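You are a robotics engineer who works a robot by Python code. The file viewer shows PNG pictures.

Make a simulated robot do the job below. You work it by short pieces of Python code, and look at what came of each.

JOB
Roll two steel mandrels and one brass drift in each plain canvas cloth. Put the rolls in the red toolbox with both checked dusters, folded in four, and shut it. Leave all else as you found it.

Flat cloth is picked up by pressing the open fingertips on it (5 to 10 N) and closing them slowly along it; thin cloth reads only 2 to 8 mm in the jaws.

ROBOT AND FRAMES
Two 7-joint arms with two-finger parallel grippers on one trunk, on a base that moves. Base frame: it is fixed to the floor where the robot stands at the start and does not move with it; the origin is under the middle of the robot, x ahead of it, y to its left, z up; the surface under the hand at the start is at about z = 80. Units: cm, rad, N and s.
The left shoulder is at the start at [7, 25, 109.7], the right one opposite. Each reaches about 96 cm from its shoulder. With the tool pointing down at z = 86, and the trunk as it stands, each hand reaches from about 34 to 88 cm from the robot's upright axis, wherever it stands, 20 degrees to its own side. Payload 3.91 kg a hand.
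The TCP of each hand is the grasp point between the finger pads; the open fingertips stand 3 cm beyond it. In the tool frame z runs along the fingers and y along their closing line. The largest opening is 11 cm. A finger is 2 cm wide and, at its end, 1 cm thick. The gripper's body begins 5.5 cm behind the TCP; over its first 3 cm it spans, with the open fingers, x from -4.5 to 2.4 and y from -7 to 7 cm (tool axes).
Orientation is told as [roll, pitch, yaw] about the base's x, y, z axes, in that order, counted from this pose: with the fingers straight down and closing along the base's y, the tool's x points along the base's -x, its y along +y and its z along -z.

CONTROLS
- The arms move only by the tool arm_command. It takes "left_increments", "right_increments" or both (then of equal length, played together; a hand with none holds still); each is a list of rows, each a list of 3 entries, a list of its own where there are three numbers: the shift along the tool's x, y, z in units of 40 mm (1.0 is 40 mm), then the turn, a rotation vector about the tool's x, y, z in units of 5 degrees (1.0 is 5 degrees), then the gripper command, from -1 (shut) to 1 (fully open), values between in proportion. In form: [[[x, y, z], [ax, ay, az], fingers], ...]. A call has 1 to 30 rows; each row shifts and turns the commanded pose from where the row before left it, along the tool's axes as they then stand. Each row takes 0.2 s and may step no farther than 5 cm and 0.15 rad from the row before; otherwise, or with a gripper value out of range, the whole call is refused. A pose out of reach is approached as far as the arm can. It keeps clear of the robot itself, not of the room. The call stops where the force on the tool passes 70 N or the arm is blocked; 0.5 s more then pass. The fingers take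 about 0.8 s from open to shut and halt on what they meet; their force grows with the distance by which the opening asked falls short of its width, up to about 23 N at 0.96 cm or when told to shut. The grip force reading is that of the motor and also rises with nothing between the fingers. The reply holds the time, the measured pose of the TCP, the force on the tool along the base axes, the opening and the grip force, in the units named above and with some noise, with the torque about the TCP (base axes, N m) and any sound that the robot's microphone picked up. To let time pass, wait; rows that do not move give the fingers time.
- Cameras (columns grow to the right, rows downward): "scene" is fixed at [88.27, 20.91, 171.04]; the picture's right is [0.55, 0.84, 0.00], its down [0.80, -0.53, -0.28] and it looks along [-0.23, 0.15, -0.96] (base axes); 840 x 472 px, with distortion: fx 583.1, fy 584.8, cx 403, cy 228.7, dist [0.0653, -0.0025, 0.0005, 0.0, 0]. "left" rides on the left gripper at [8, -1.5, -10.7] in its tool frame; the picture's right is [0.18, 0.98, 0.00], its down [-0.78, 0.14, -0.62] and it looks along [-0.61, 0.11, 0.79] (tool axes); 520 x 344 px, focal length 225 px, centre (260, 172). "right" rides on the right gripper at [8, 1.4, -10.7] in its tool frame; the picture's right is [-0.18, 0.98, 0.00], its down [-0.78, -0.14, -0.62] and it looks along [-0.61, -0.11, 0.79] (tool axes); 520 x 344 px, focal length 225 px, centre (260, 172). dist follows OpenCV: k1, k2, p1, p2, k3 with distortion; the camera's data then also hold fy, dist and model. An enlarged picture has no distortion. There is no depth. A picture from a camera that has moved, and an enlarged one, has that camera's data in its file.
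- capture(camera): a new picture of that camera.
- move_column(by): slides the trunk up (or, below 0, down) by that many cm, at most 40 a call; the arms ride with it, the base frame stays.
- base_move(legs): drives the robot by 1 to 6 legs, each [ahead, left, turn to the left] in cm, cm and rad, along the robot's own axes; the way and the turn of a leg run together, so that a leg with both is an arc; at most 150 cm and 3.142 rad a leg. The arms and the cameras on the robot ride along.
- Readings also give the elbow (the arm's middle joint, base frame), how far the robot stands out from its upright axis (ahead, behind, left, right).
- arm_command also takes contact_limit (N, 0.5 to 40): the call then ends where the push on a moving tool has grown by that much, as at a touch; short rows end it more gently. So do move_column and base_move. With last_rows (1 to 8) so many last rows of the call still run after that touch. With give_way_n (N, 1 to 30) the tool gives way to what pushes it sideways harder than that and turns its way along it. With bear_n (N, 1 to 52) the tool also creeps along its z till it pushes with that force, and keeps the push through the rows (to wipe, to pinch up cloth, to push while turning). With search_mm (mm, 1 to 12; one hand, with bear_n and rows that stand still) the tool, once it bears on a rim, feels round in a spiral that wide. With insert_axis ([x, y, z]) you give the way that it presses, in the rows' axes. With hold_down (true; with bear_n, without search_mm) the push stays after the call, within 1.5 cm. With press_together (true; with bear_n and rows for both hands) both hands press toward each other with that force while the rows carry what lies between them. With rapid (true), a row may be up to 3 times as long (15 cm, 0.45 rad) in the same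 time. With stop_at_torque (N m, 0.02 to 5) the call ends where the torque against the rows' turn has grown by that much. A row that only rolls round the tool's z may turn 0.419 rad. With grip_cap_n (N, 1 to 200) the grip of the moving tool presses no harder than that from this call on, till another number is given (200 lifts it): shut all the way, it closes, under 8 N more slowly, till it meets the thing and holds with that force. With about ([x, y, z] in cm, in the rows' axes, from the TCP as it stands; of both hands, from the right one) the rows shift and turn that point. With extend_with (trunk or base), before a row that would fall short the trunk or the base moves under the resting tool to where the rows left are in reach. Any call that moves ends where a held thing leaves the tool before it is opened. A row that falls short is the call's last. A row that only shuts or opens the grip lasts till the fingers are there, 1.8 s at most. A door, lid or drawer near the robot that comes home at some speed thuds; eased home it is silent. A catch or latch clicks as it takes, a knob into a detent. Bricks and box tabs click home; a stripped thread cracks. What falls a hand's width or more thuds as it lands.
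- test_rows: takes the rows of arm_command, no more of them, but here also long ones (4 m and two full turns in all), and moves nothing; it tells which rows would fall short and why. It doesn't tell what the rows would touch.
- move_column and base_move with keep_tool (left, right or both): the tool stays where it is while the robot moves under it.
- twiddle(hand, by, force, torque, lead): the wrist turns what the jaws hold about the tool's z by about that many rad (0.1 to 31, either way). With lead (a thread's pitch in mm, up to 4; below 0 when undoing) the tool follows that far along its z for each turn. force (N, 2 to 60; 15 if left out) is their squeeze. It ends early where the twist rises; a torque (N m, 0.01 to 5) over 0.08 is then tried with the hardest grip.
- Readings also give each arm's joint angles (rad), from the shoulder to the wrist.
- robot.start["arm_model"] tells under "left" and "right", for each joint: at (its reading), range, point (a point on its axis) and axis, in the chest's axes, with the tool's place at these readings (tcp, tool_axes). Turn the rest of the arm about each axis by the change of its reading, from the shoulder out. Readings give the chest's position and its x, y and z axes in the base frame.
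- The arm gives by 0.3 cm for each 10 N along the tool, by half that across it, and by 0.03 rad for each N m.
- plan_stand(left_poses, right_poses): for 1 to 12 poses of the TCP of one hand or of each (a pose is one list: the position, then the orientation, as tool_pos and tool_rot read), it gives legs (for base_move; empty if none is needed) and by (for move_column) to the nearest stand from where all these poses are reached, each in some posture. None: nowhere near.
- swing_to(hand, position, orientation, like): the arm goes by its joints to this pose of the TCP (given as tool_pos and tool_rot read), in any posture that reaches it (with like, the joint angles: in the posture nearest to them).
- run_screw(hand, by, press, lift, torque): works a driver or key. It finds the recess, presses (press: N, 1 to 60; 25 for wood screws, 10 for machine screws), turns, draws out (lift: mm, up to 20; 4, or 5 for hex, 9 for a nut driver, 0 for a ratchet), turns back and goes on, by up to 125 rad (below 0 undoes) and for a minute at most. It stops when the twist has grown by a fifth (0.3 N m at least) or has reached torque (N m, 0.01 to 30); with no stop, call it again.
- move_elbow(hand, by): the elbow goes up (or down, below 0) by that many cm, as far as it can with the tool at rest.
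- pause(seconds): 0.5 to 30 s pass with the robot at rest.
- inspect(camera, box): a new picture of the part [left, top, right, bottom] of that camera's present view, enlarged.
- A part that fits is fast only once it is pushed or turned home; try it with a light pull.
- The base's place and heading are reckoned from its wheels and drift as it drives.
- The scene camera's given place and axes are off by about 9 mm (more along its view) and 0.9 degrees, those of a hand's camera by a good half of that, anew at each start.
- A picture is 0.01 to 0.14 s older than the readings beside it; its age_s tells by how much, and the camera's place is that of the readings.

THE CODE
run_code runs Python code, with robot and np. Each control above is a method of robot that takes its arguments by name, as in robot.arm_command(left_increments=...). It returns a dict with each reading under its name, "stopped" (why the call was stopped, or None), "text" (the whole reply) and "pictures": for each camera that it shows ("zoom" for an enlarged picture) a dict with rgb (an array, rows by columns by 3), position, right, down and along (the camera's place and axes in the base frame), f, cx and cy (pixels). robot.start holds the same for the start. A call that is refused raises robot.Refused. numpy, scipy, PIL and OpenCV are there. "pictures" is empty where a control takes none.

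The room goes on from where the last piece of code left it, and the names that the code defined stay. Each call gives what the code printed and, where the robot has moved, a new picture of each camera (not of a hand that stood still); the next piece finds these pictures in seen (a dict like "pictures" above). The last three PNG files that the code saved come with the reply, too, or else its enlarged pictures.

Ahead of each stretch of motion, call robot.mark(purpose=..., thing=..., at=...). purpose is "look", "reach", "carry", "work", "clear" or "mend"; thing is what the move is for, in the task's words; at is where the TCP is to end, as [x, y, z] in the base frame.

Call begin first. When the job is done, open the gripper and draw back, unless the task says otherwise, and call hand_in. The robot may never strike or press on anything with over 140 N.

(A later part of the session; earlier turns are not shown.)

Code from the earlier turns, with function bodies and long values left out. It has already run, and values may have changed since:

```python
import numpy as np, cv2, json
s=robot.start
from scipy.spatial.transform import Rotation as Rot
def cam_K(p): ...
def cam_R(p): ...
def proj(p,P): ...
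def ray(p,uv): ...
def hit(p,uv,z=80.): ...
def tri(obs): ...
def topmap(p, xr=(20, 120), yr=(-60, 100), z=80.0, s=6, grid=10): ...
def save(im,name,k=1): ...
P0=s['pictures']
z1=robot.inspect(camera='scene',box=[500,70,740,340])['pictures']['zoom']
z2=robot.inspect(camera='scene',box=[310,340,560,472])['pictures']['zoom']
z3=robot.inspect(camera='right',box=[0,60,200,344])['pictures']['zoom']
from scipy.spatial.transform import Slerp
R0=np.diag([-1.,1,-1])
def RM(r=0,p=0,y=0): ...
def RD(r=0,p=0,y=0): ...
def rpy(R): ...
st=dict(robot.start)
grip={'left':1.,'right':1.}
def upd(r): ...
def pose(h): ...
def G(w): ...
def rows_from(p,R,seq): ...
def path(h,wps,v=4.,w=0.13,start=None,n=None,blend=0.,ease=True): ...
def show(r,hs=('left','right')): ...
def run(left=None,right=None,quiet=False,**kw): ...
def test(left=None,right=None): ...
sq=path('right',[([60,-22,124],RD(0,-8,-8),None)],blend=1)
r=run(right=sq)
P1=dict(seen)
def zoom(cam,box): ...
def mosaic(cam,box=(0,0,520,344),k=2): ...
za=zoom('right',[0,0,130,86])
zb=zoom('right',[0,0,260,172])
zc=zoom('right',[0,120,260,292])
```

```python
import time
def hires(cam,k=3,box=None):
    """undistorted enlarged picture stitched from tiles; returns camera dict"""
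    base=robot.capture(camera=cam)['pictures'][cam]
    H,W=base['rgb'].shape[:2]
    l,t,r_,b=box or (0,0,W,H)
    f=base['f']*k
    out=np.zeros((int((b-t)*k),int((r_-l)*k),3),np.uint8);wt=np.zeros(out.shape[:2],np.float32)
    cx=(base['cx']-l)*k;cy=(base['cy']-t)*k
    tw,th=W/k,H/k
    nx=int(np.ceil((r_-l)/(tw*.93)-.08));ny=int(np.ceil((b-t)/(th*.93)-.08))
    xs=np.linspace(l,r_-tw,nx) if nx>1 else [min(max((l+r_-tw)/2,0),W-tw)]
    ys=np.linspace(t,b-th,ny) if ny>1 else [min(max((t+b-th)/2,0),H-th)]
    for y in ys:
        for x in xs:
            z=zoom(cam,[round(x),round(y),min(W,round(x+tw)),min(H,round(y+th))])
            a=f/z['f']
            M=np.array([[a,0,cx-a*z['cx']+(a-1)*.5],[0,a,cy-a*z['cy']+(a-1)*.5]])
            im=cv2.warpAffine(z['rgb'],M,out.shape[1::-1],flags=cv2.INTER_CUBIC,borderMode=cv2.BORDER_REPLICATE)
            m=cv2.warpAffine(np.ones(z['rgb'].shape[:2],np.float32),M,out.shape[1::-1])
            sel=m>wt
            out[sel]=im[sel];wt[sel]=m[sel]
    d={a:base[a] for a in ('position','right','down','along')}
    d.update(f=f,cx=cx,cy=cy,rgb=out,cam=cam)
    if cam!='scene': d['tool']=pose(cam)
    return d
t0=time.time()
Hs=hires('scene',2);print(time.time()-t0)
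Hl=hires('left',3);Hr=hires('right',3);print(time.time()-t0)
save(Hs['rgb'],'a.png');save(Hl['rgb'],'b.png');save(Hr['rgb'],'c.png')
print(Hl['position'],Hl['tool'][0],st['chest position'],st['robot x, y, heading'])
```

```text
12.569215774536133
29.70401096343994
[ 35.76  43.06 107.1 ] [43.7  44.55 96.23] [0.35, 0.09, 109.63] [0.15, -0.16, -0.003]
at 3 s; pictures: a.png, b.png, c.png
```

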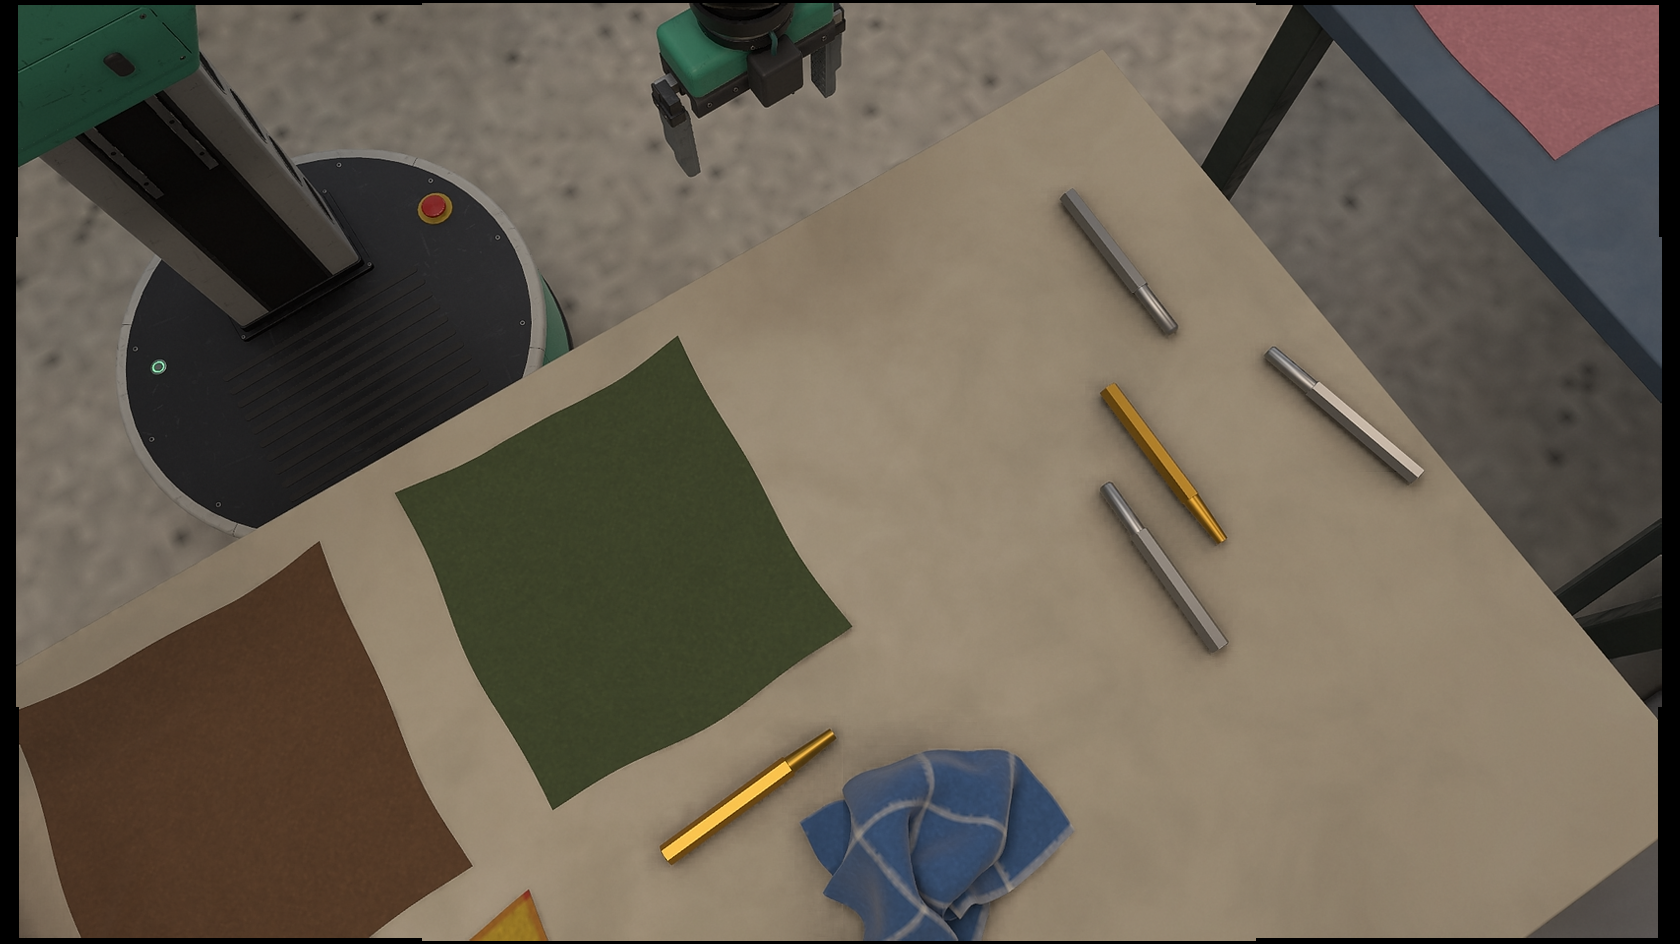

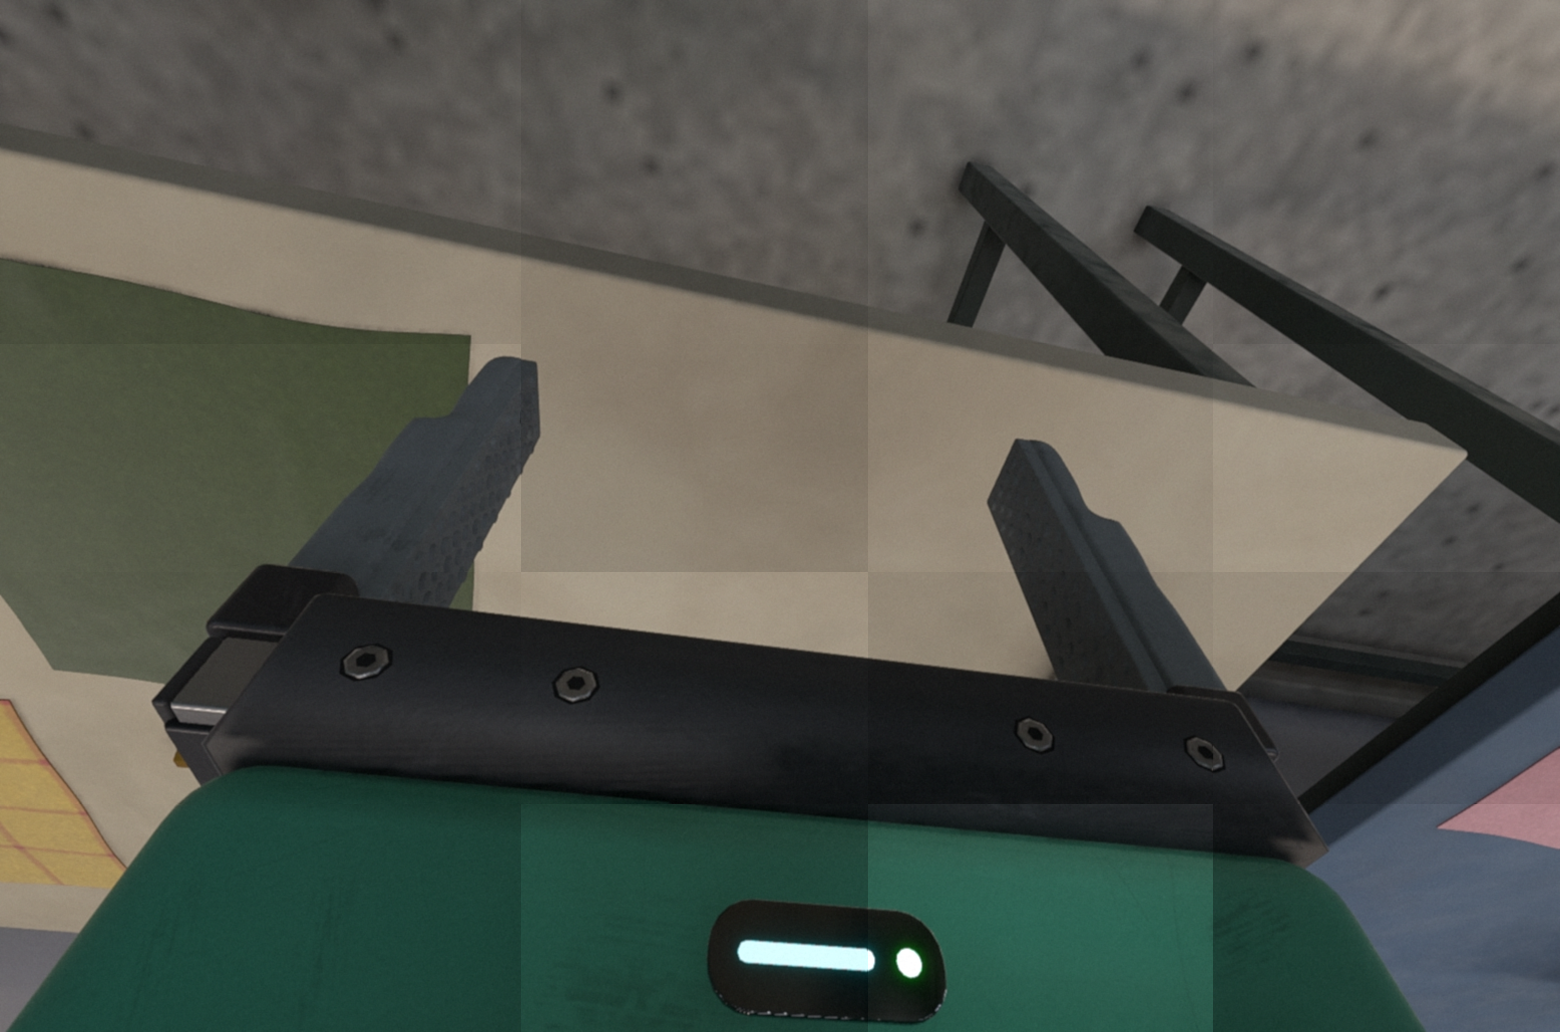

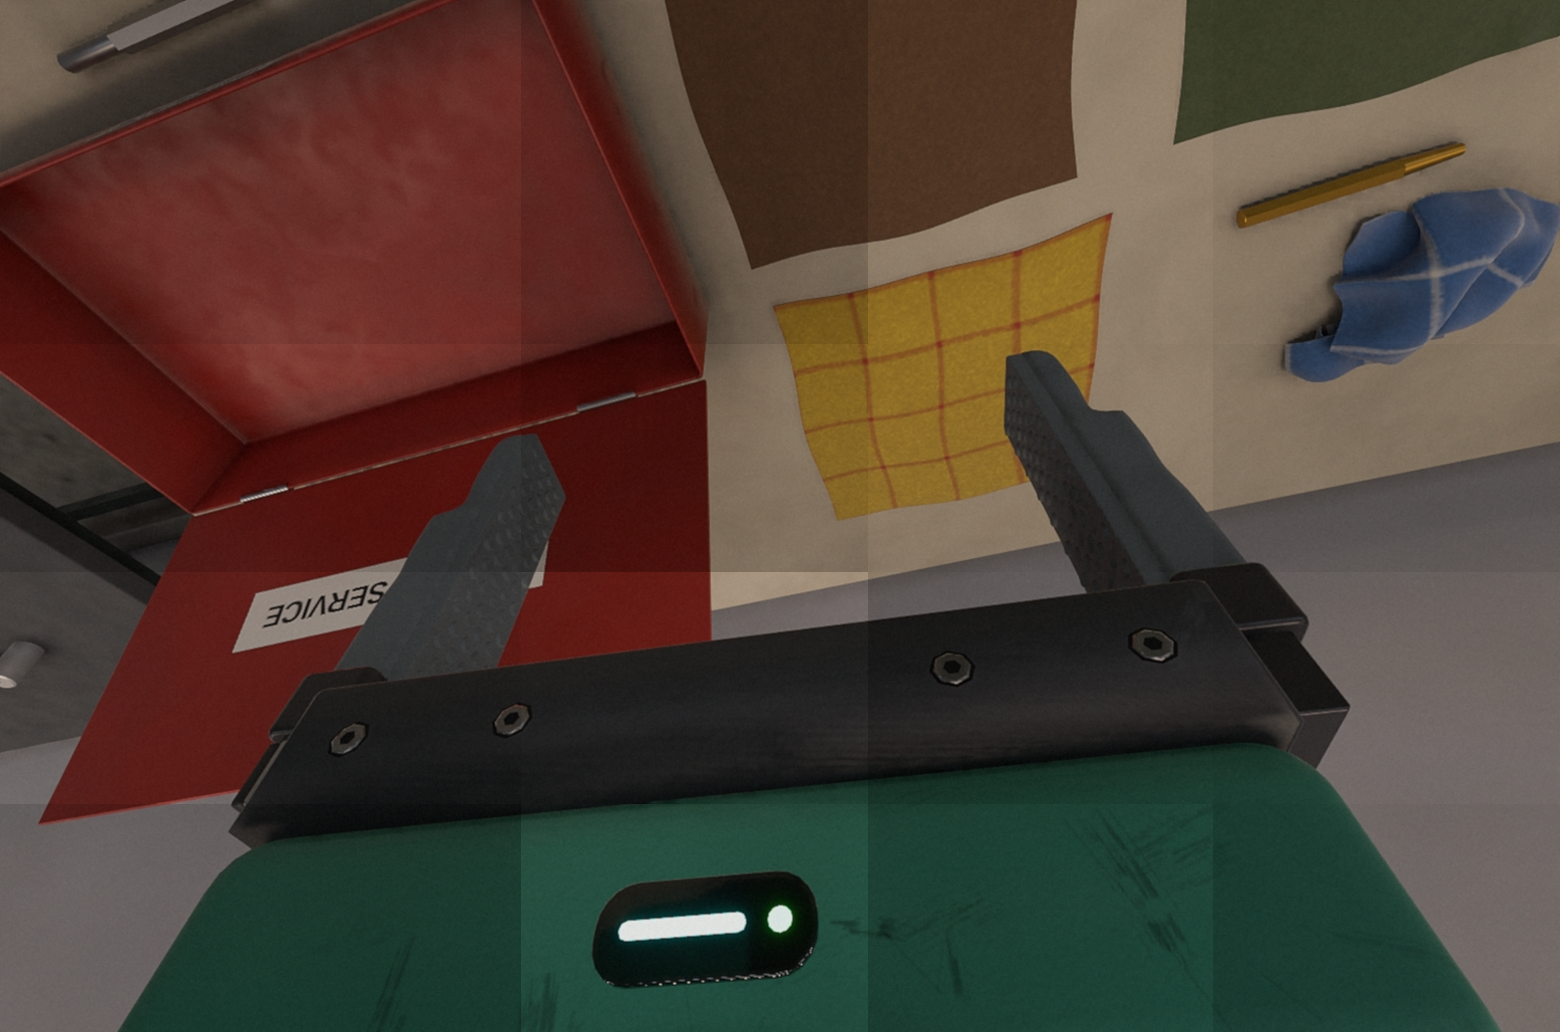

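```python
from scipy.optimize import least_squares
P0['right']['cam']='right';P0['right']['tool']=(np.array(s['right_tool_pos']),RM(*s['right_tool_rot']))
OBS=[(Hs,dict(G1=(678,336.5),G2=(395,493),G3=(553,809.5),G4=(852,627),B1=(320,541.5),B4=(472,866),Y1=(529,890),T1=(1103,49),D1=(665,856),D2=(833,734),PK=(1555,160))),
(Hl,dict(G1=(471,336),G3=(53,668),Y1=(9,700),T1=(1467,455),PK=(1437,827))),
(Hr,dict(B3=(752,269),B4=(1077,177),G3=(1174,144),Y1=(1112,213),D1=(1241,217),D2=(1463,149))),
(P0['right'],dict(B4=(266,190),G3=(306,183),G4=(468,168),Y1=(285,204)))]
ZOFF=dict(G1=.15,G2=.15,G3=.15,G4=.15,B1=.15,B3=.15,B4=.15,Y1=.15,T1=0,D1=.75,D2=.75)
# points fixed to a hand: (picture, hand pose, point in tool frame, pixel, sigma px)
TOBS=[(Hl,Hl['tool'],(1,-5.5,3),(537,363),6),(Hl,Hl['tool'],(-1,-5.5,3),(540,436),6),(Hl,Hl['tool'],(1,5.5,3),(1017,440),6),(Hl,Hl['tool'],(-1,5.5,3),(988,503),6),
(Hr,Hr['tool'],(1,5.5,3),(1006,357),6),(Hr,Hr['tool'],(-1,5.5,3),(1005,429),6),(Hr,Hr['tool'],(1,-5.5,3),(535,435),6),(Hr,Hr['tool'],(-1,-5.5,3),(566,497),6),
(Hs,Hl['tool'],(-1,-5.9,3),(695,176),4),(Hs,Hl['tool'],(-1,5.9,3),(831,96),4)]
CAL={c:np.zeros(6) for c in ('scene','left','right')}
def fix(p,cam=None,cal=None):
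    cam=cam or p['cam'];d=(cal or CAL)[cam]
    R=cam_R(p);u,_,vt=np.linalg.svd(R);R=u@vt
    q=dict(p);q['cam']=cam
    q['position']=np.array(p['position'])+R.T@d[:3]
    R2=Rot.from_rotvec(d[3:]).as_matrix()@R
    q['right'],q['down'],q['along']=R2
    return q
ZT=80.;ZPRI=(80.,1.5)
def bundle(verbose=True):
    global ZT,PTS
    names=sorted({n for _,o in OBS for n in o})
    X0=[]
    for n in names:
        p,o=[(p,o) for p,o in OBS if n in o][0]
        X0.append(hit(p,o[n],80)[0])
    x0=np.r_[np.zeros(18),80.,np.ravel(X0),np.zeros(6*len(OBS))]
    def res(x,pr=False):
        cal=dict(scene=x[:6],left=x[6:12],right=x[12:18]);zt=x[18]
        X=dict(zip(names,x[19:19+3*len(names)].reshape(-1,3)));E=x[19+3*len(names):].reshape(-1,6)
        r=[x[:3]/[.7,.7,1.2],x[3:6]/np.radians(.7),x[6:9]/.4,x[9:12]/np.radians(.45),x[12:15]/.4,x[15:18]/np.radians(.45),[(zt-ZPRI[0])/ZPRI[1]]]
        for (p,o),e in zip(OBS,E):
            c=dict(cal)
            if p['cam']!='scene': c[p['cam']]=cal[p['cam']]+e
            q=fix(p,cal=c);r+=[e[:3]/.2,e[3:]/.004]
            for n,uv in o.items():
                d=proj(q,X[n])[0]-uv;r.append(d/(2. if p['f']>400 else 1.))
                if pr: print(p['cam'],n,np.round(d,1),end='; ')
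        for p,(tp,tR),loc,uv,sg in TOBS:
            d=proj(fix(p,cal=cal),tp+tR@np.array(loc))[0]-uv;r.append(d/sg)
            if pr: print('T',p['cam'],np.round(d,1),end='; ')
        for n in names:
            if n in ZOFF: r.append([(X[n][2]-zt-ZOFF[n])/.1])
        return np.concatenate([np.ravel(a) for a in r])
    so=least_squares(res,x0,loss='soft_l1');x=so.x
    CAL.update(scene=x[:6],left=x[6:12],right=x[12:18]);ZT=x[18]
    PTS=dict(zip(names,x[19:19+3*len(names)].reshape(-1,3)))
    if verbose: res(x,True)
    print('\ncost',so.cost,'ZT',ZT)
    for c in CAL: print(c,np.round(CAL[c][:3],2),np.round(np.degrees(CAL[c][3:]),2))
    print({n:np.round(v,1).tolist() for n,v in PTS.items()})
bundle()
```

```text
scene G1 [-0.4  0. ]; scene G2 [ 0. -0.]; scene G3 [-0.1  0. ]; scene G4 [ 0.3 -0.2]; scene B1 [ 0. -0.]; scene B4 [-0.2  0.1]; scene Y1 [0.6 0.3]; scene T1 [0.2 0.1]; scene D1 [-0.4 -0.9]; scene D2 [0.2 0.1]; scene PK [-0.1  0.5]; left G1 [0.2 0.1]; left G3 [-0.2  0.1]; left Y1 [-0.1  0.1]; left T1 [-0.  -0.1]; left PK [0.4 0. ]; right B3 [-0. -0.]; right B4 [-0.5 -0.1]; right G3 [ 0.  -0.9]; right Y1 [0.8 0.3]; right D1 [0.1 1.3]; right D2 [-0.2 -0.3]; right B4 [ 0.5 -0. ]; right G3 [0.1 1. ]; right G4 [-0.2 -0.1]; right Y1 [-0.7 -0.9]; T left [ 1.5 -3. ]; T left [1.7 1.4]; T left [-0.9 -1.8]; T left [-2.8  1.7]; T right [ 1.8 -2.9]; T right [0.9 2.8]; T right [-0.6 -2.3]; T right [-0.2  2.3]; T scene [ 1.4 -1.9]; T scene [-2.2  0.4]; 
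cost 6.710669806703469 ZT 79.53366769676958
scene [-0.05 -0.68  1.62] [-0.7   0.81 -0.61]
left [ 0.1  -0.25 -0.04] [ 0.22 -0.05  0.19]
right [ 0.36 -0.07 -0.13] [-0.03  0.09 -0.1 ]
{'B1': [48.1, -0.6, 79.7], 'B3': [75.1, -28.3, 79.7], 'B4': [76.2, -2.3, 79.7], 'D1': [83.4, 9.9, 80.3], 'D2': [83.1, 24.9, 80.3], 'G1': [49.1, 32.3, 79.7], 'G2': [47.9, 6.3, 79.7], 'G3': [76.1, 4.6, 79.7], 'G4': [77.3, 30.7, 79.7], 'PK': [77.7, 103.8, 79.7], 'T1': [46.9, 78.7, 79.5], 'Y1': [80.0, 0.4, 79.7]}
at 3 s; pictures: none, as the robot has not moved
```

```python
S=fix(Hs);Rr=fix(Hr)
rods=dict(m1=((1067,194),(1173,330)),m2=((1419,477),(1270,351)),m3=((1220,648),(1105,486)),d1=((1108,388),(1222,540)),d2=((665,856),(833,734)))
ROD={}
for n,(a,b) in rods.items():
    A,B=hit(S,[a,b],ZT+.8);ROD[n]=(A,B)
    print(n,np.round(A,1),np.round(B,1),'len',np.round(np.linalg.norm(A-B),1),'mid',np.round((A+B)/2,1),'ang',np.round(np.degrees(np.arctan2(*(B-A)[1::-1])),1))
print('m4',np.round(hit(Rr,[(63,62),(113,43),(215,3)],ZT+.8),1))
print('box floor',np.round(hit(Rr,[(246,443),(678,321)],ZT+.3),1))
for z in (88,89,90,91): print(z,np.round(hit(Rr,[(193,513),(704,375),(535,0),(0,187),(440,0),(0,355)],z),1).tolist())
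print('yellow',np.round(hit(Rr,[(774,306),(1112,213),(837,519),(1022,483)],ZT+.15),1))
print('brown B2',np.round(hit(fix(P0['right']),[(3,25)],ZT+.15),1))
# width of rods
z=fix(zoom('scene',[540,180,660,290]),'scene')
save(topmap(z,(70,98),(48,66),z=ZT+.8,s=30,grid=2),'a.png')
save(topmap(S,(40,125),(-35,85),z=ZT,s=10,grid=5),'b.png')
save(topmap(Rr,(40,125),(-95,40),z=ZT,s=9,grid=5),'c.png')
```

```text
m1 [57.  66.8 80.3] [71.8 66.3 80.3] len 14.9 mid [64.4 66.6 80.3] ang -1.7
m2 [92.4 74.4 80.3] [77.7 71.7 80.3] len 15.0 mid [85.1 73.1 80.3] ang -169.5
m3 [94.2 52.9 80.3] [79.2 53.5 80.3] len 14.9 mid [86.7 53.2 80.3] ang 177.5
d1 [72.9 58.8 80.3] [87.8 58.4 80.3] len 14.9 mid [80.3 58.6 80.3] ang -1.7
d2 [83.5  9.9 80.3] [83.1 24.9 80.3] len 15.0 mid [83.3 17.4 80.3] ang 91.4
m4 [[ 46.8 -66.2  80.3]
 [ 47.  -62.1  80.3]
 [ 47.5 -54.1  80.3]]
box floor [[ 75.7 -82.8  79.8]
 [ 77.4 -36.1  79.8]]
88 [[76.8, -84.9, 88.0], [78.4, -33.5, 88.0], [53.3, -32.8, 88.0], [50.9, -70.0, 88.0], [51.7, -37.6, 88.0], [59.3, -83.2, 88.0]]
89 [[76.3, -83.4, 89.0], [77.8, -33.2, 89.0], [53.2, -32.5, 89.0], [50.9, -68.9, 89.0], [51.6, -37.2, 89.0], [59.1, -81.8, 89.0]]
90 [[75.7, -82.0, 90.0], [77.1, -32.9, 90.0], [53.2, -32.2, 90.0], [50.9, -67.7, 90.0], [51.6, -36.8, 90.0], [58.9, -80.3, 90.0]]
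91 [[75.1, -80.6, 91.0], [76.5, -32.5, 91.0], [53.1, -31.9, 91.0], [50.8, -66.6, 91.0], [51.6, -36.4, 91.0], [58.7, -78.9, 91.0]]
yellow [[ 78.8 -27.6  79.7]
 [ 79.9   0.3  79.7]
 [106.6 -29.3  79.7]
 [107.9  -8.5  79.7]]
brown B2 [[ 47.  -26.7  79.7]]
at 3 s; pictures: a.png, b.png, c.png
```

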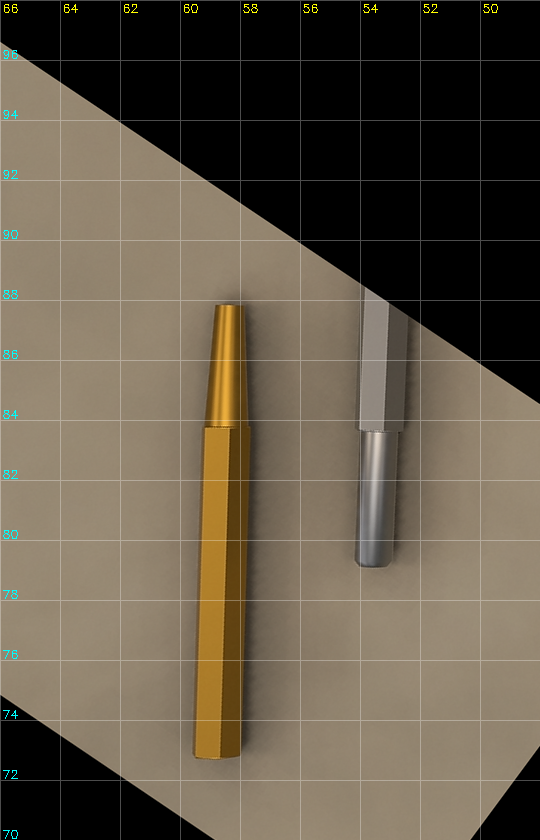

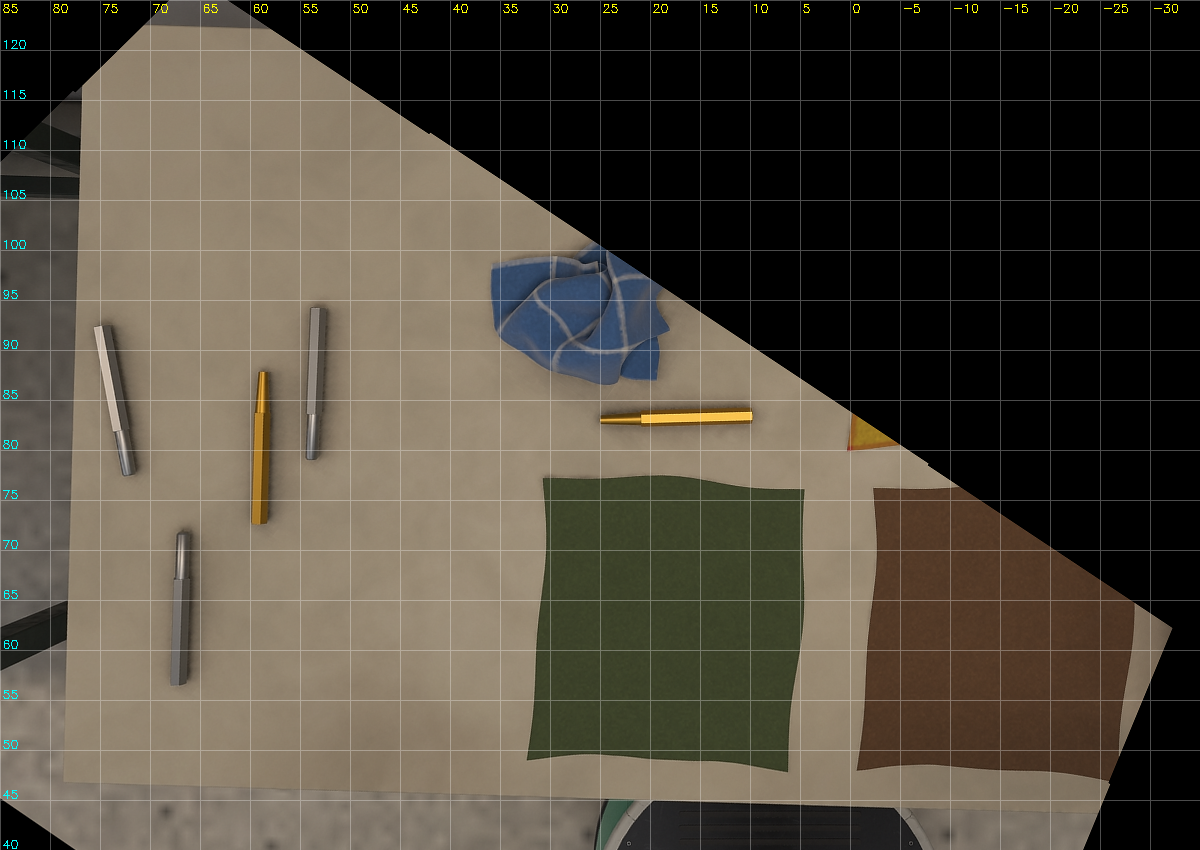

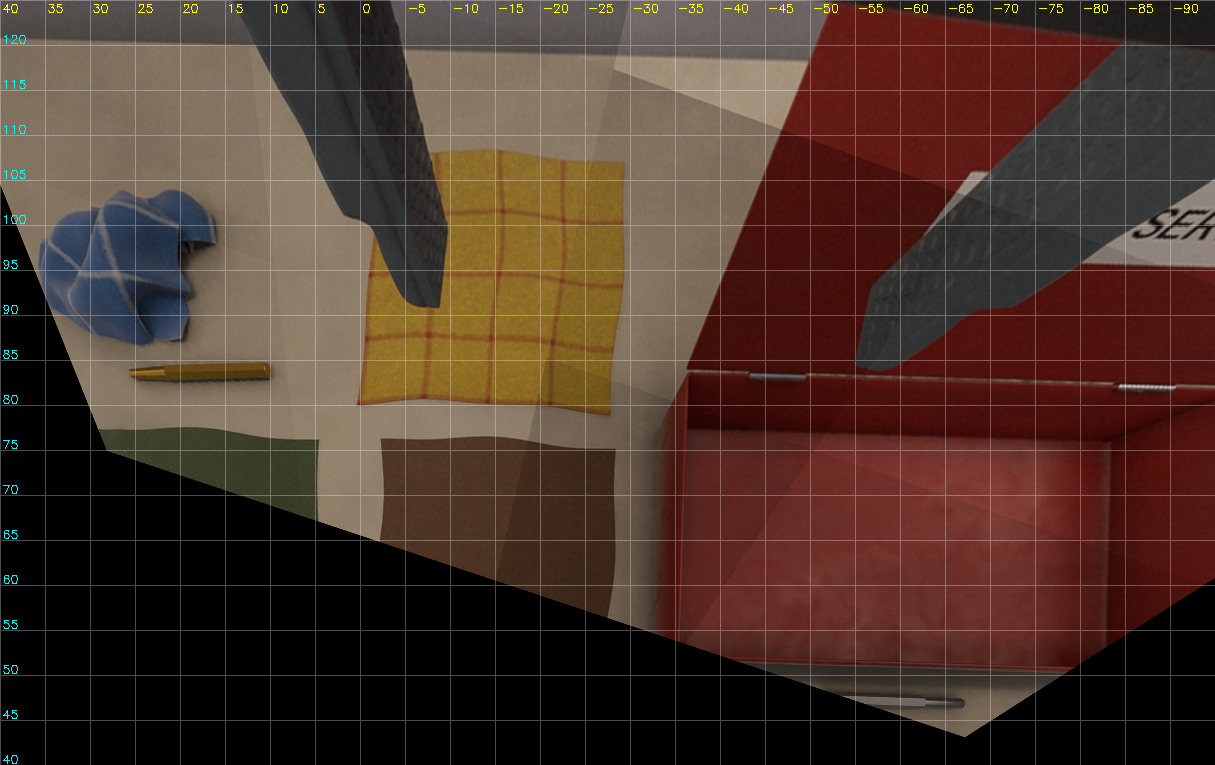

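```python
def tpose(off,L=None,R=None):
    kw={}
    for h,ws in (('left',L),('right',R)):
        if ws: kw[h+'_increments']=rows_from(*pose(h),[(np.array(p,float)-np.r_[off,0],Q,0.) for p,Q in ws])
    return robot.test_rows(**kw)['text']
Y=RD(0,0,-93)
for off in [(15,15),(18,15)]:
    print(off)
    print(' rods',tpose(off,L=[([85.5,73.2,90],RD(0,0,10)),([85.5,73.2,82.7],RD(0,0,10)),([68,18,90],Y),([68,18,82.7],Y),([87,53,82.7],RD(0,0,-2)),([66,-14.7,84],Y)]))
    print(' m4',tpose(off,R=[([83,17,90],Y),([83,17,82.7],Y),([66,-15,90],Y),([44,-58,100],RD(-18,0,-93)),([46,-58,82.7],RD(-18,0,-93)),([46,-58,100],RD(-18,0,-93)),([70,-49,100],Y)]))
    print(' both',tpose(off,L=[([75,26.5,90],Y),([75,26.5,82.7],Y),([63,27,85],RD(-40,0,-93)),([51,27.5,90],Y),([51,27.5,82.7],Y),([66,27,100],Y),([84,26,84],Y)],
       R=[([74,9.5,90],Y),([74,9.5,82.7],Y),([62,10,85],RD(-40,0,-93)),([50,10.5,90],Y),([50,10.5,82.7],Y),([65,10,100],Y),([83,9,84],Y)]))
print(np.round(RD(-18,0,-93),2))
# housing corners seen in the hand camera, in tool axes
tp,tR=Hr['tool']
for uv in [(1205,580),(318,690),(1300,714),(230,830),(1255,563),(1307,620),(1348,707)]:
    d=tR.T@ray(Rr,uv)[0];o=tR.T@(Rr['position']-tp)
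    print(uv,np.round(o+d*(2.4-o[0])/d[0],1),np.round(o+d*(-5.5-o[2])/d[2],1))
```

```text
(15, 15)
 rods left hand would fall short: row 6 (row 6: joint 2 at its end (1 is at the shoulder); short by 1.0 cm and 0.017 rad; no clear posture reaches the last pose from here; it does with the base 10.0 cm ahead and 0.0 to the left; it does with the tool turned by [-0.017, -0.262, 0.0] rad about the base axes; with extend_with the robot looks for a place from which the rows are in reach)
 m4 every row is in reach
 both every row is in reach
(18, 15)
 rods left hand would fall short: row 6 (row 6: joint 2 at its end (1 is at the shoulder); short by 0.4 cm and 0.017 rad; no clear posture reaches the last pose from here; it does with the base -7.1 cm ahead and -7.1 to the left; it does with the tool turned by [-0.017, -0.262, 0.0] rad about the base axes; with extend_with the robot looks for a place from which the rows are in reach)
 m4 every row is in reach
 both every row is in reach
[[ 0.05  0.95 -0.31]
 [ 1.   -0.05  0.02]
 [ 0.   -0.31 -0.95]]
(1205, 580) [ 2.4  5.3 -5.6] [ 2.3  5.4 -5.5]
(318, 690) [ 2.4 -5.1 -5.6] [ 2.3 -5.2 -5.5]
(1300, 714) [ 2.4  5.3 -7.3] [-0.4  7.1 -5.5]
(230, 830) [ 2.4 -5.1 -7.4] [-0.6 -8.7 -5.5]
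(1255, 563) [ 2.4  5.9 -5.4] [ 2.5  5.8 -5.5]
(1307, 620) [ 2.4  5.9 -6.3] [ 1.4  6.6 -5.5]
(1348, 707) [ 2.4  5.7 -7.3] [-0.4  7.6 -5.5]
at 3 s; pictures: scene
```

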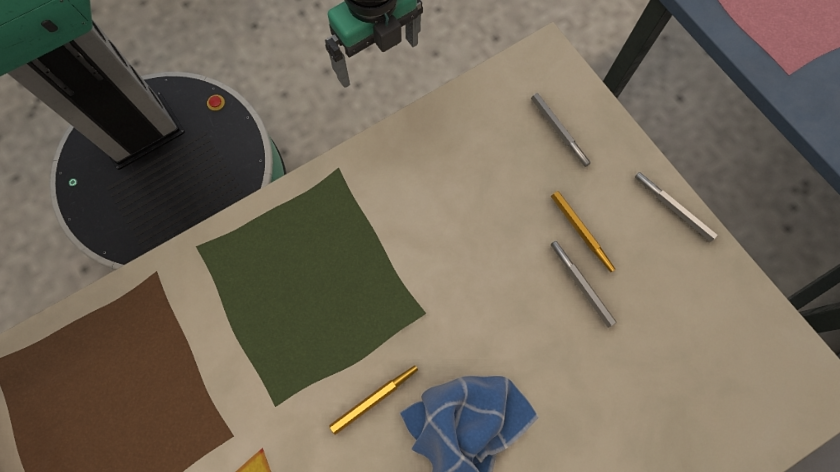

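```python
off=(18,11)
t=[tpose(off,L=[([85.5,73.2,90],RD(0,0,10)),([85.5,73.2,82.7],RD(0,0,10)),([68,18,90],Y),([68,18,82.7],Y),([87,53,82.7],RD(0,0,-2)),([66,-14.7,84],Y)]),
tpose(off,R=[([83,17,90],Y),([83,17,82.7],Y),([66,-15,90],Y),([42,-58,100],RD(18,0,-93)),([46,-58,82.7],RD(18,0,-93)),([42,-58,100],RD(18,0,-93)),([70,-49,100],Y)]),
tpose(off,L=[([75,26.5,90],Y),([75,26.5,82.7],Y),([63,27,85],RD(45,0,-93)),([51,27.5,90],Y),([51,27.5,82.7],Y),([66,27,100],Y),([84,26,84],Y)],
       R=[([74,9.5,90],Y),([74,9.5,82.7],Y),([62,10,85],RD(45,0,-93)),([50,10.5,90],Y),([50,10.5,82.7],Y),([65,10,100],Y),([83,9,84],Y)])]
print(t)
if all('every row' in a for a in t):
    robot.mark(purpose='reach',thing='steel mandrels and brass drifts',at=[61.7,55.6,96.2])
    r=upd(robot.base_move(legs=[[18,11,0]]));show(r);print(st['robot x, y, heading'])
```

```text
['every row is in reach', 'every row is in reach', 'left hand would fall short: row 4, 5 (row 4: joint 4 at its end (1 is at the shoulder); short by 12.2 cm and 0.733 rad; another posture of the arm reaches the last pose; with extend_with the robot looks for a place from which the rows are in reach)']
at 3 s; pictures: scene
```

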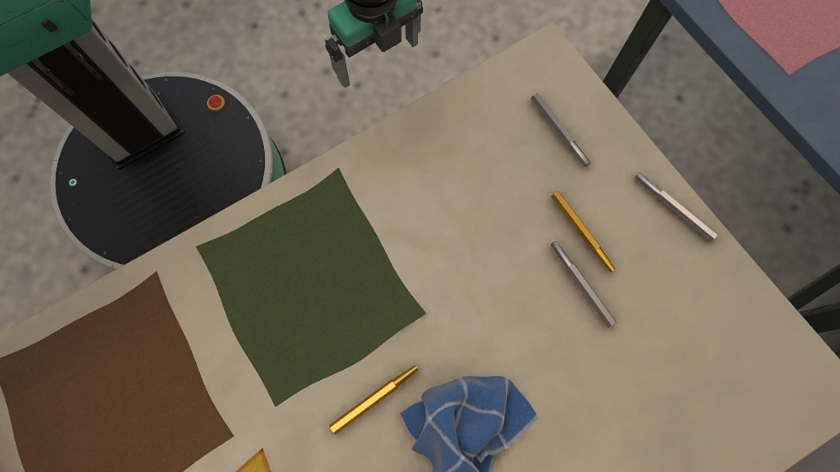

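```python
def tpose(off,L=None,R=None):
    kw={}
    off=np.r_[off,0][:3]
    for h,ws in (('left',L),('right',R)):
        if ws: kw[h+'_increments']=rows_from(*pose(h),[(np.array(p,float)-off,Q,0.) for p,Q in ws])
    return robot.test_rows(**kw)['text']
def three(off):
    return [tpose(off,L=[([85.5,73.2,90],RD(0,0,10)),([85.5,73.2,82.7],RD(0,0,10)),([68,18,90],Y),([68,18,82.7],Y),([87,53,82.7],RD(0,0,-2)),([66,-14.7,84],Y)]),
tpose(off,R=[([83,17,90],Y),([83,17,82.7],Y),([66,-15,90],Y),([42,-58,100],RD(18,0,-93)),([46,-58,82.7],RD(18,0,-93)),([42,-58,100],RD(18,0,-93)),([70,-49,100],Y)]),
tpose(off,L=[([75,26.5,90],Y),([75,26.5,82.7],Y),([63,27,85],RD(45,0,-93)),([51,27.5,87],Y),([51,27.5,82.7],Y),([55,27.5,93],Y),([66,27,100],Y),([84,26,84],Y)],
       R=[([74,9.5,90],Y),([74,9.5,82.7],Y),([62,10,85],RD(45,0,-93)),([50,10.5,87],Y),([50,10.5,82.7],Y),([54,10.5,93],Y),([65,10,100],Y),([83,9,84],Y)])]
for off in [(14,11,0),(15,11,0),(16,11,8),(18,11,10)]:
    print(off,[a[:150] for a in three(off)])
```

```text
(14, 11, 0) ['every row is in reach', 'every row is in reach', 'every row is in reach']
(15, 11, 0) ['every row is in reach', 'every row is in reach', 'every row is in reach']
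(16, 11, 8) ['every row is in reach', 'every row is in reach', 'every row is in reach']
(18, 11, 10) ['every row is in reach', 'every row is in reach', 'every row is in reach']
at 3 s; pictures: scene
```

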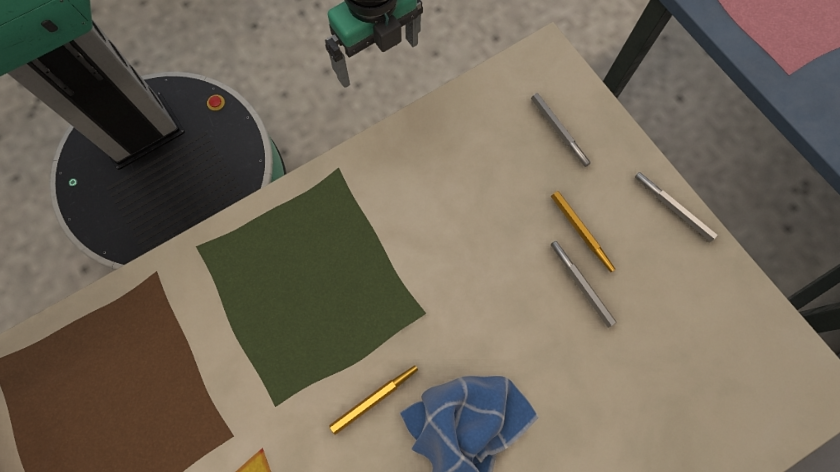

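```python
robot.mark(purpose='reach',thing='steel mandrels and brass drifts',at=[58.7,55.6,96.2])
r=upd(robot.base_move(legs=[[15,11,0]]));show(r);print(st['robot x, y, heading'])
```

```text
t 5.3 stopped: None
  left pos [58.78, 55.53, 96.26] rot [ 0.   0.6 -0.3] F [0.1, -0.1, -0.2] T [0.02, 0.01, 0.0] w 11.0 gf 0.0 elb [29.9, 74.58, 102.01]
  right pos [74.84, -11.15, 124.12] rot [-0.2 -8.  -8. ] F [-0.5, -0.1, -0.2] T [0.02, -0.06, 0.02] w 11.0 gf 0.1 elb [48.41, -36.31, 129.88]
[15.25, 11.14, -0.003]
at 5 s; pictures: scene, right, left
```

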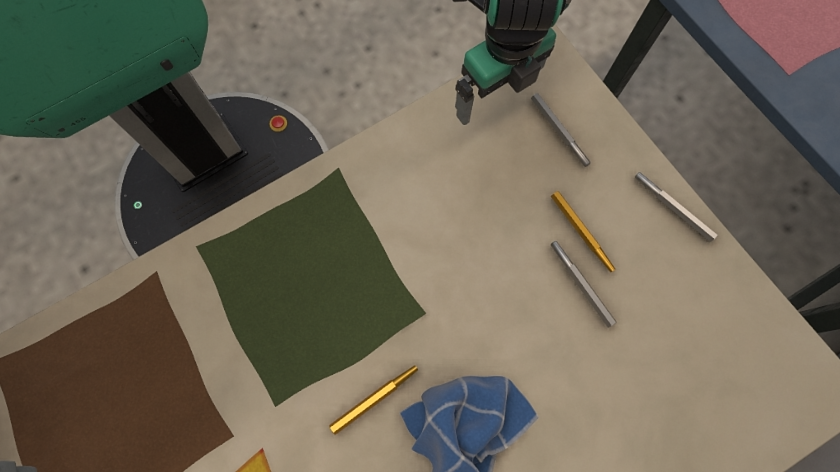

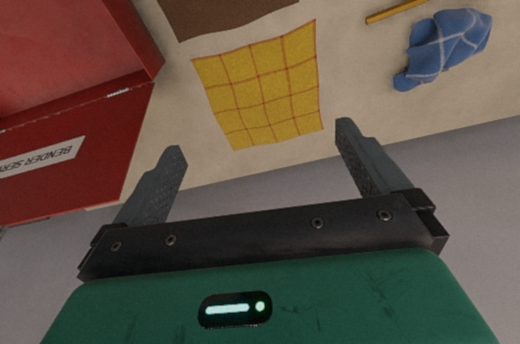

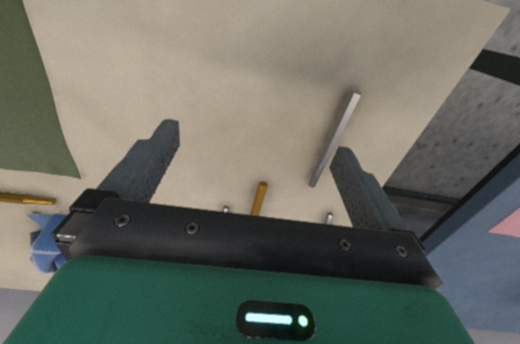

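```python
Hl2=hires('left',3,(0,0,520,230));Hr2=hires('right',3,(0,0,520,230))
def mark_pts(p,pts,col=(0,255,0)):
    im=p['rgb'].copy()
    for n,X in pts.items():
        u,v=proj(p,X)[0]
        if -50<u<im.shape[1]+50 and -50<v<im.shape[0]+50:
            cv2.circle(im,(int(round(u)),int(round(v))),5,col,1);cv2.putText(im,n,(int(u)+6,int(v)-6),0,.45,col,1)
    return im
pts=dict(PTS);pts.update({n+'a':ROD[n][0] for n in ROD});pts.update({n+'b':ROD[n][1] for n in ROD})
pts['Y2']=np.array([78.8,-27.6,79.7]);pts['Y3']=np.array([106.6,-29.3,79.7])
save(mark_pts(fix(Hl2),pts),'a.png');save(mark_pts(fix(Hr2),pts),'b.png')
```

```text
at 5 s; pictures: a.png, b.png
```

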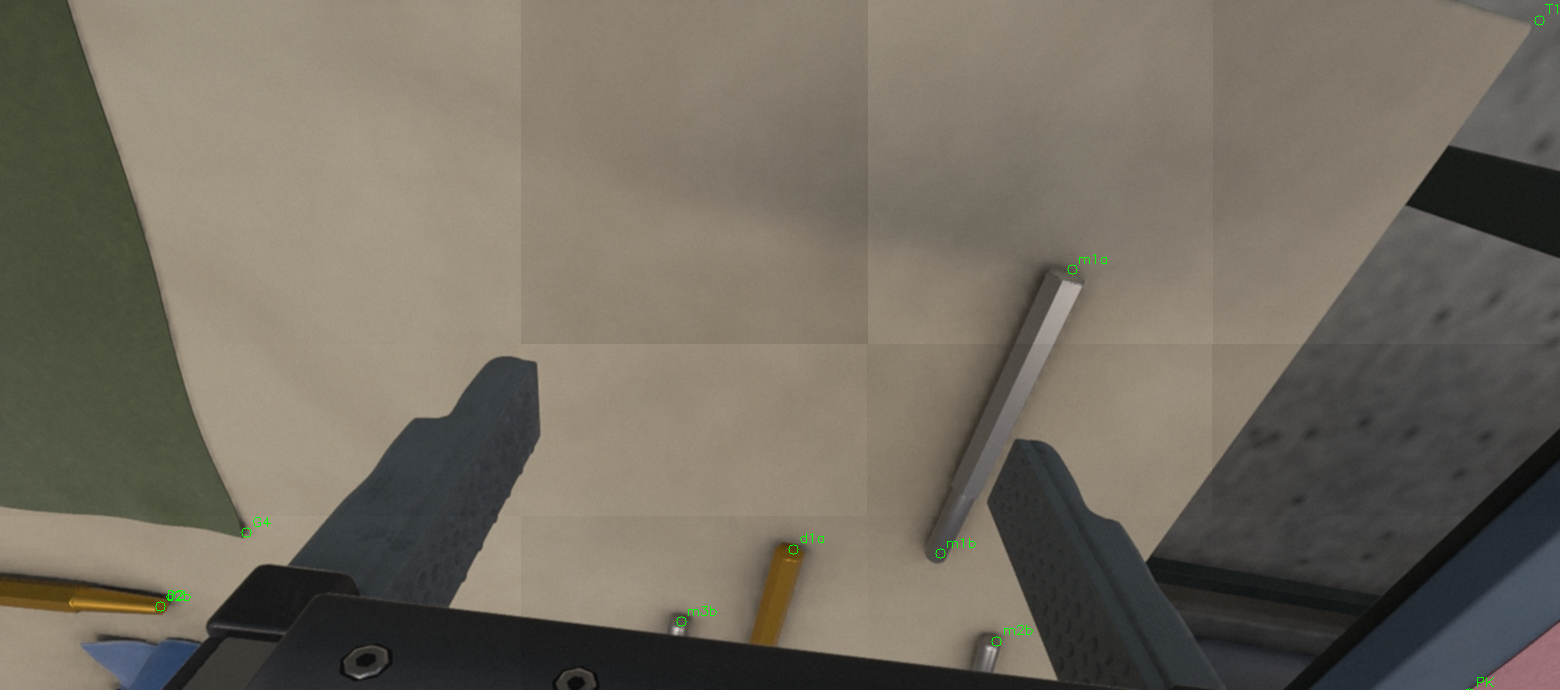

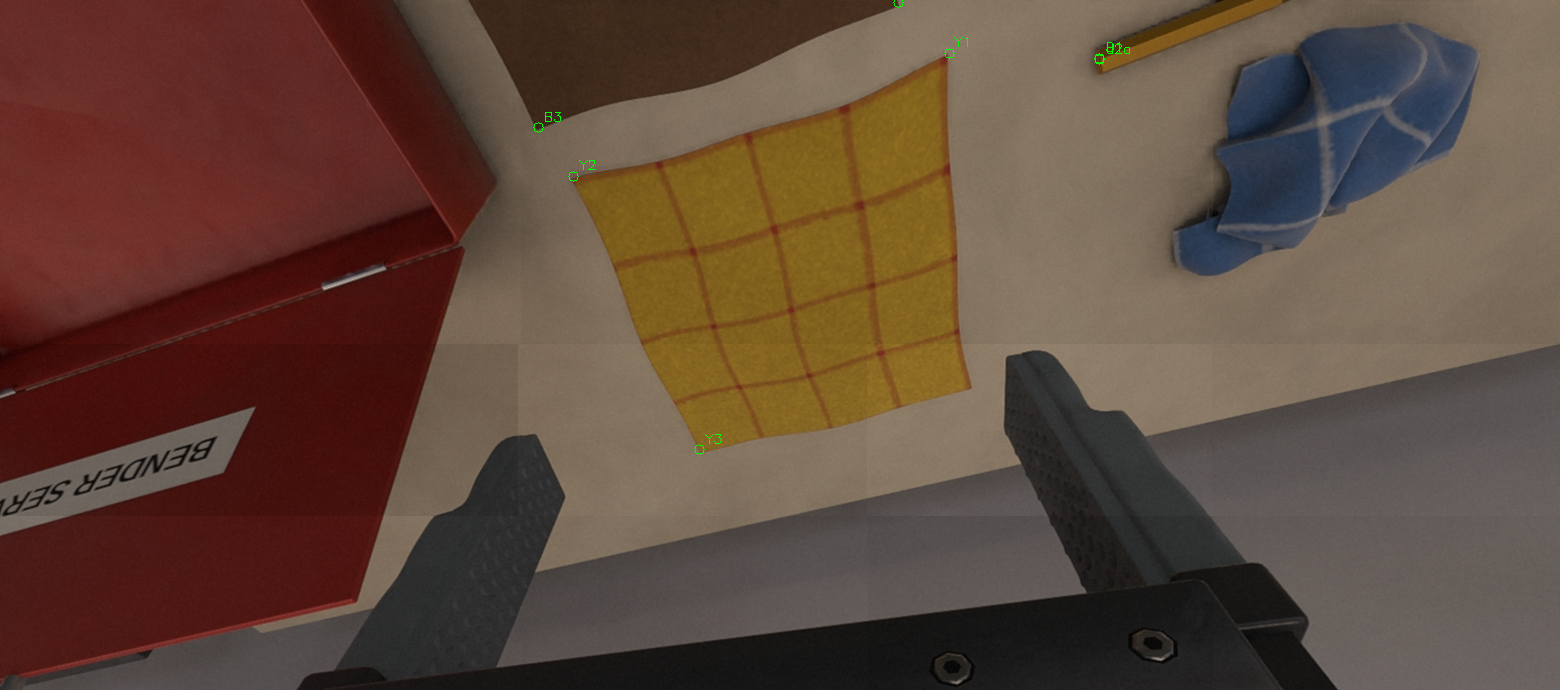

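```python
OBS[0][1].update(m1a=(1067,194),m1b=(1173,330),d1a=(1108,388),m3b=(1105,486),m2b=(1270,351))
ZOFF.update(m1a=.7,m1b=.7,d1a=.7,m3b=.7,m2b=.7,Y2=.15,Y3=.15,Y4=.15)
OBS[2][1].update(Y2=(774,306),Y3=(837,519),XR=(704,375),XL=(706,380))
OBS.append((Hl2,dict(G4=(247,538),D2=(164,607),m1a=(1066,276),m1b=(936,556),d1a=(790,552),T1=(1532,27))))
OBS.append((Hr2,dict(B3=(538,130),Y1=(947,57),Y2=(572,179),Y3=(701,452),Y4=(971,388),D1=(1099,61),XR=(457,243),XL=(463,249))))
bundle(False)
S=fix(Hs);Rr=fix(Hr);Rr2=fix(Hr2)
for n,(a,b) in rods.items():
    A,B=hit(S,[a,b],ZT+.75);ROD[n]=(A,B);print(n,np.round(A,1),np.round(B,1))
print('box outer corner',hit(Rr2,[(496,182)],ZT))
hz=PTS['XL'][2]
print('rim',np.round(hit(Rr,[(193,513),(704,375),(535,0),(0,187),(440,0)],PTS['XR'][2]),1).tolist())
# lid corners: on the planes of the box's side walls
ub=np.array([np.cos(np.radians(-2)),np.sin(np.radians(-2)),0]);vb=np.array([-ub[1],ub[0],0])
for p,uv,ref in ((Rr2,(357,601),PTS['XL']),(Rr,(39,824),PTS['XL']-50*vb)):
    d=ray(p,uv)[0];o=p['position'];X=o+d*((ref-o)@vb)/(d@vb);print('lid corner',np.round(X,1),np.linalg.norm(X-ref),np.degrees(np.arctan2((X-ref)[2],-(X-ref)@ub)))
print('m4',np.round(hit(Rr,[(63,62),(113,43),(215,3)],ZT+.75),1))
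```

```text
cost 9.003791747435598 ZT 79.59535209606817
scene [ 0.05 -0.57  1.58] [-0.71  0.87 -0.65]
left [ 0.14 -0.24 -0.08] [0.19 0.06 0.21]
right [ 0.36 -0.07 -0.14] [-0.01  0.11 -0.16]
{'B1': [48.2, -0.6, 79.7], 'B3': [75.1, -28.3, 79.7], 'B4': [76.3, -2.4, 79.7], 'D1': [83.5, 9.9, 80.3], 'D2': [83.2, 24.9, 80.3], 'G1': [49.2, 32.2, 79.7], 'G2': [48.0, 6.2, 79.7], 'G3': [76.1, 4.6, 79.7], 'G4': [77.4, 30.6, 79.8], 'PK': [77.8, 103.7, 79.6], 'T1': [47.0, 78.6, 79.6], 'XL': [77.9, -33.0, 89.8], 'XR': [77.3, -33.0, 90.0], 'Y1': [80.1, 0.3, 79.8], 'Y2': [78.9, -27.7, 79.8], 'Y3': [106.8, -29.3, 79.7], 'Y4': [108.0, -1.5, 79.7], 'd1a': [73.0, 58.7, 80.3], 'm1a': [57.1, 66.7, 80.3], 'm1b': [71.9, 66.2, 80.3], 'm2b': [77.8, 71.6, 80.3], 'm3b': [79.3, 53.5, 80.3]}
m1 [57.1 66.7 80.3] [71.9 66.3 80.3]
m2 [92.5 74.3 80.3] [77.8 71.6 80.3]
m3 [94.3 52.8 80.3] [79.3 53.4 80.3]
d1 [73.  58.7 80.3] [87.8 58.3 80.3]
d2 [83.6  9.9 80.3] [83.2 24.8 80.3]
box outer corner [[ 77.35569305 -33.35998674  79.5953521 ]]
rim [[75.6, -82.0, 90.0], [77.1, -32.9, 90.0], [53.2, -32.2, 90.0], [50.8, -67.7, 90.0], [51.6, -36.8, 90.0]]
lid corner [ 82.8 -33.2 115.1] 25.7837815154795 101.0327007502104
lid corner [ 80.9 -83.2 115.2] 25.81726021046218 100.6821224214444
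m4 [[ 46.7 -66.2  80.3]
 [ 47.  -62.1  80.3]
 [ 47.5 -54.1  80.3]]
at 5 s; pictures: none, as the robot has not moved
```

```python
def rodgrasp(n,s=7.1):
    A,B=ROD[n];d=(B-A)/np.linalg.norm(B-A)
    return A+d*s,np.degrees(np.arctan2(d[1],d[0]))
def both(h1,w1,h2,w2,**k):
    a=path(h1,w1,**k);b=path(h2,w2,**k);n=max(len(a),len(b))
    return path(h1,w1,n=n,**k),path(h2,w2,n=n,**k)
def LR(wl,wr,**k):
    a,b=both('left',wl,'right',wr,**k);return dict(left=a,right=b)
gl,al=rodgrasp('m3');gr,ar=rodgrasp('d2',6.8);print(gl,al,gr,ar)
RL=RD(0,0,al-180);RR=RD(0,0,ar-180)
m=LR([([gl[0]-3,gl[1],91],RL,G(3.6)),([gl[0],gl[1],86],RL,None)],[([gr[0],gr[1]-2,94],RR,G(3.6)),([gr[0],gr[1],86],RR,None)],blend=1)
t=test(**m)
if 'every row' in t['text']:
    robot.mark(purpose='reach',thing='steel mandrel (left hand) and brass drift (right hand)',at=[gl[0],gl[1],82.7])
    r=run(**m)
```

```text
[87.15676987 53.09798465 80.3453521 ] 177.4984447581754 [83.41258621 16.65138432 80.3453521 ] 91.41985588577433
TEST 14 rows: every row is in reach
t 9.1 stopped: None
  left pos [87.16, 52.99, 86.15] rot [ 0.  -0.2 -2.5] F [0.2, -0.1, -0.1] T [0.02, 0.04, 0.0] w 3.73 gf 0.0 elb [51.08, 62.01, 100.21]
  right pos [83.52, 16.71, 86.06] rot [ -0.1   0.1 -88.5] F [-2.1, -0.4, -0.4] T [0.09, -0.29, 0.07] w 3.64 gf 0.0 elb [61.81, -12.4, 114.39]
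  > left joints allow a turn about the tool's z of: [3.142, -2.793]
  > right joints allow a turn about the tool's z of: [3.84, -2.269]
at 9 s; pictures: scene, right, left
```

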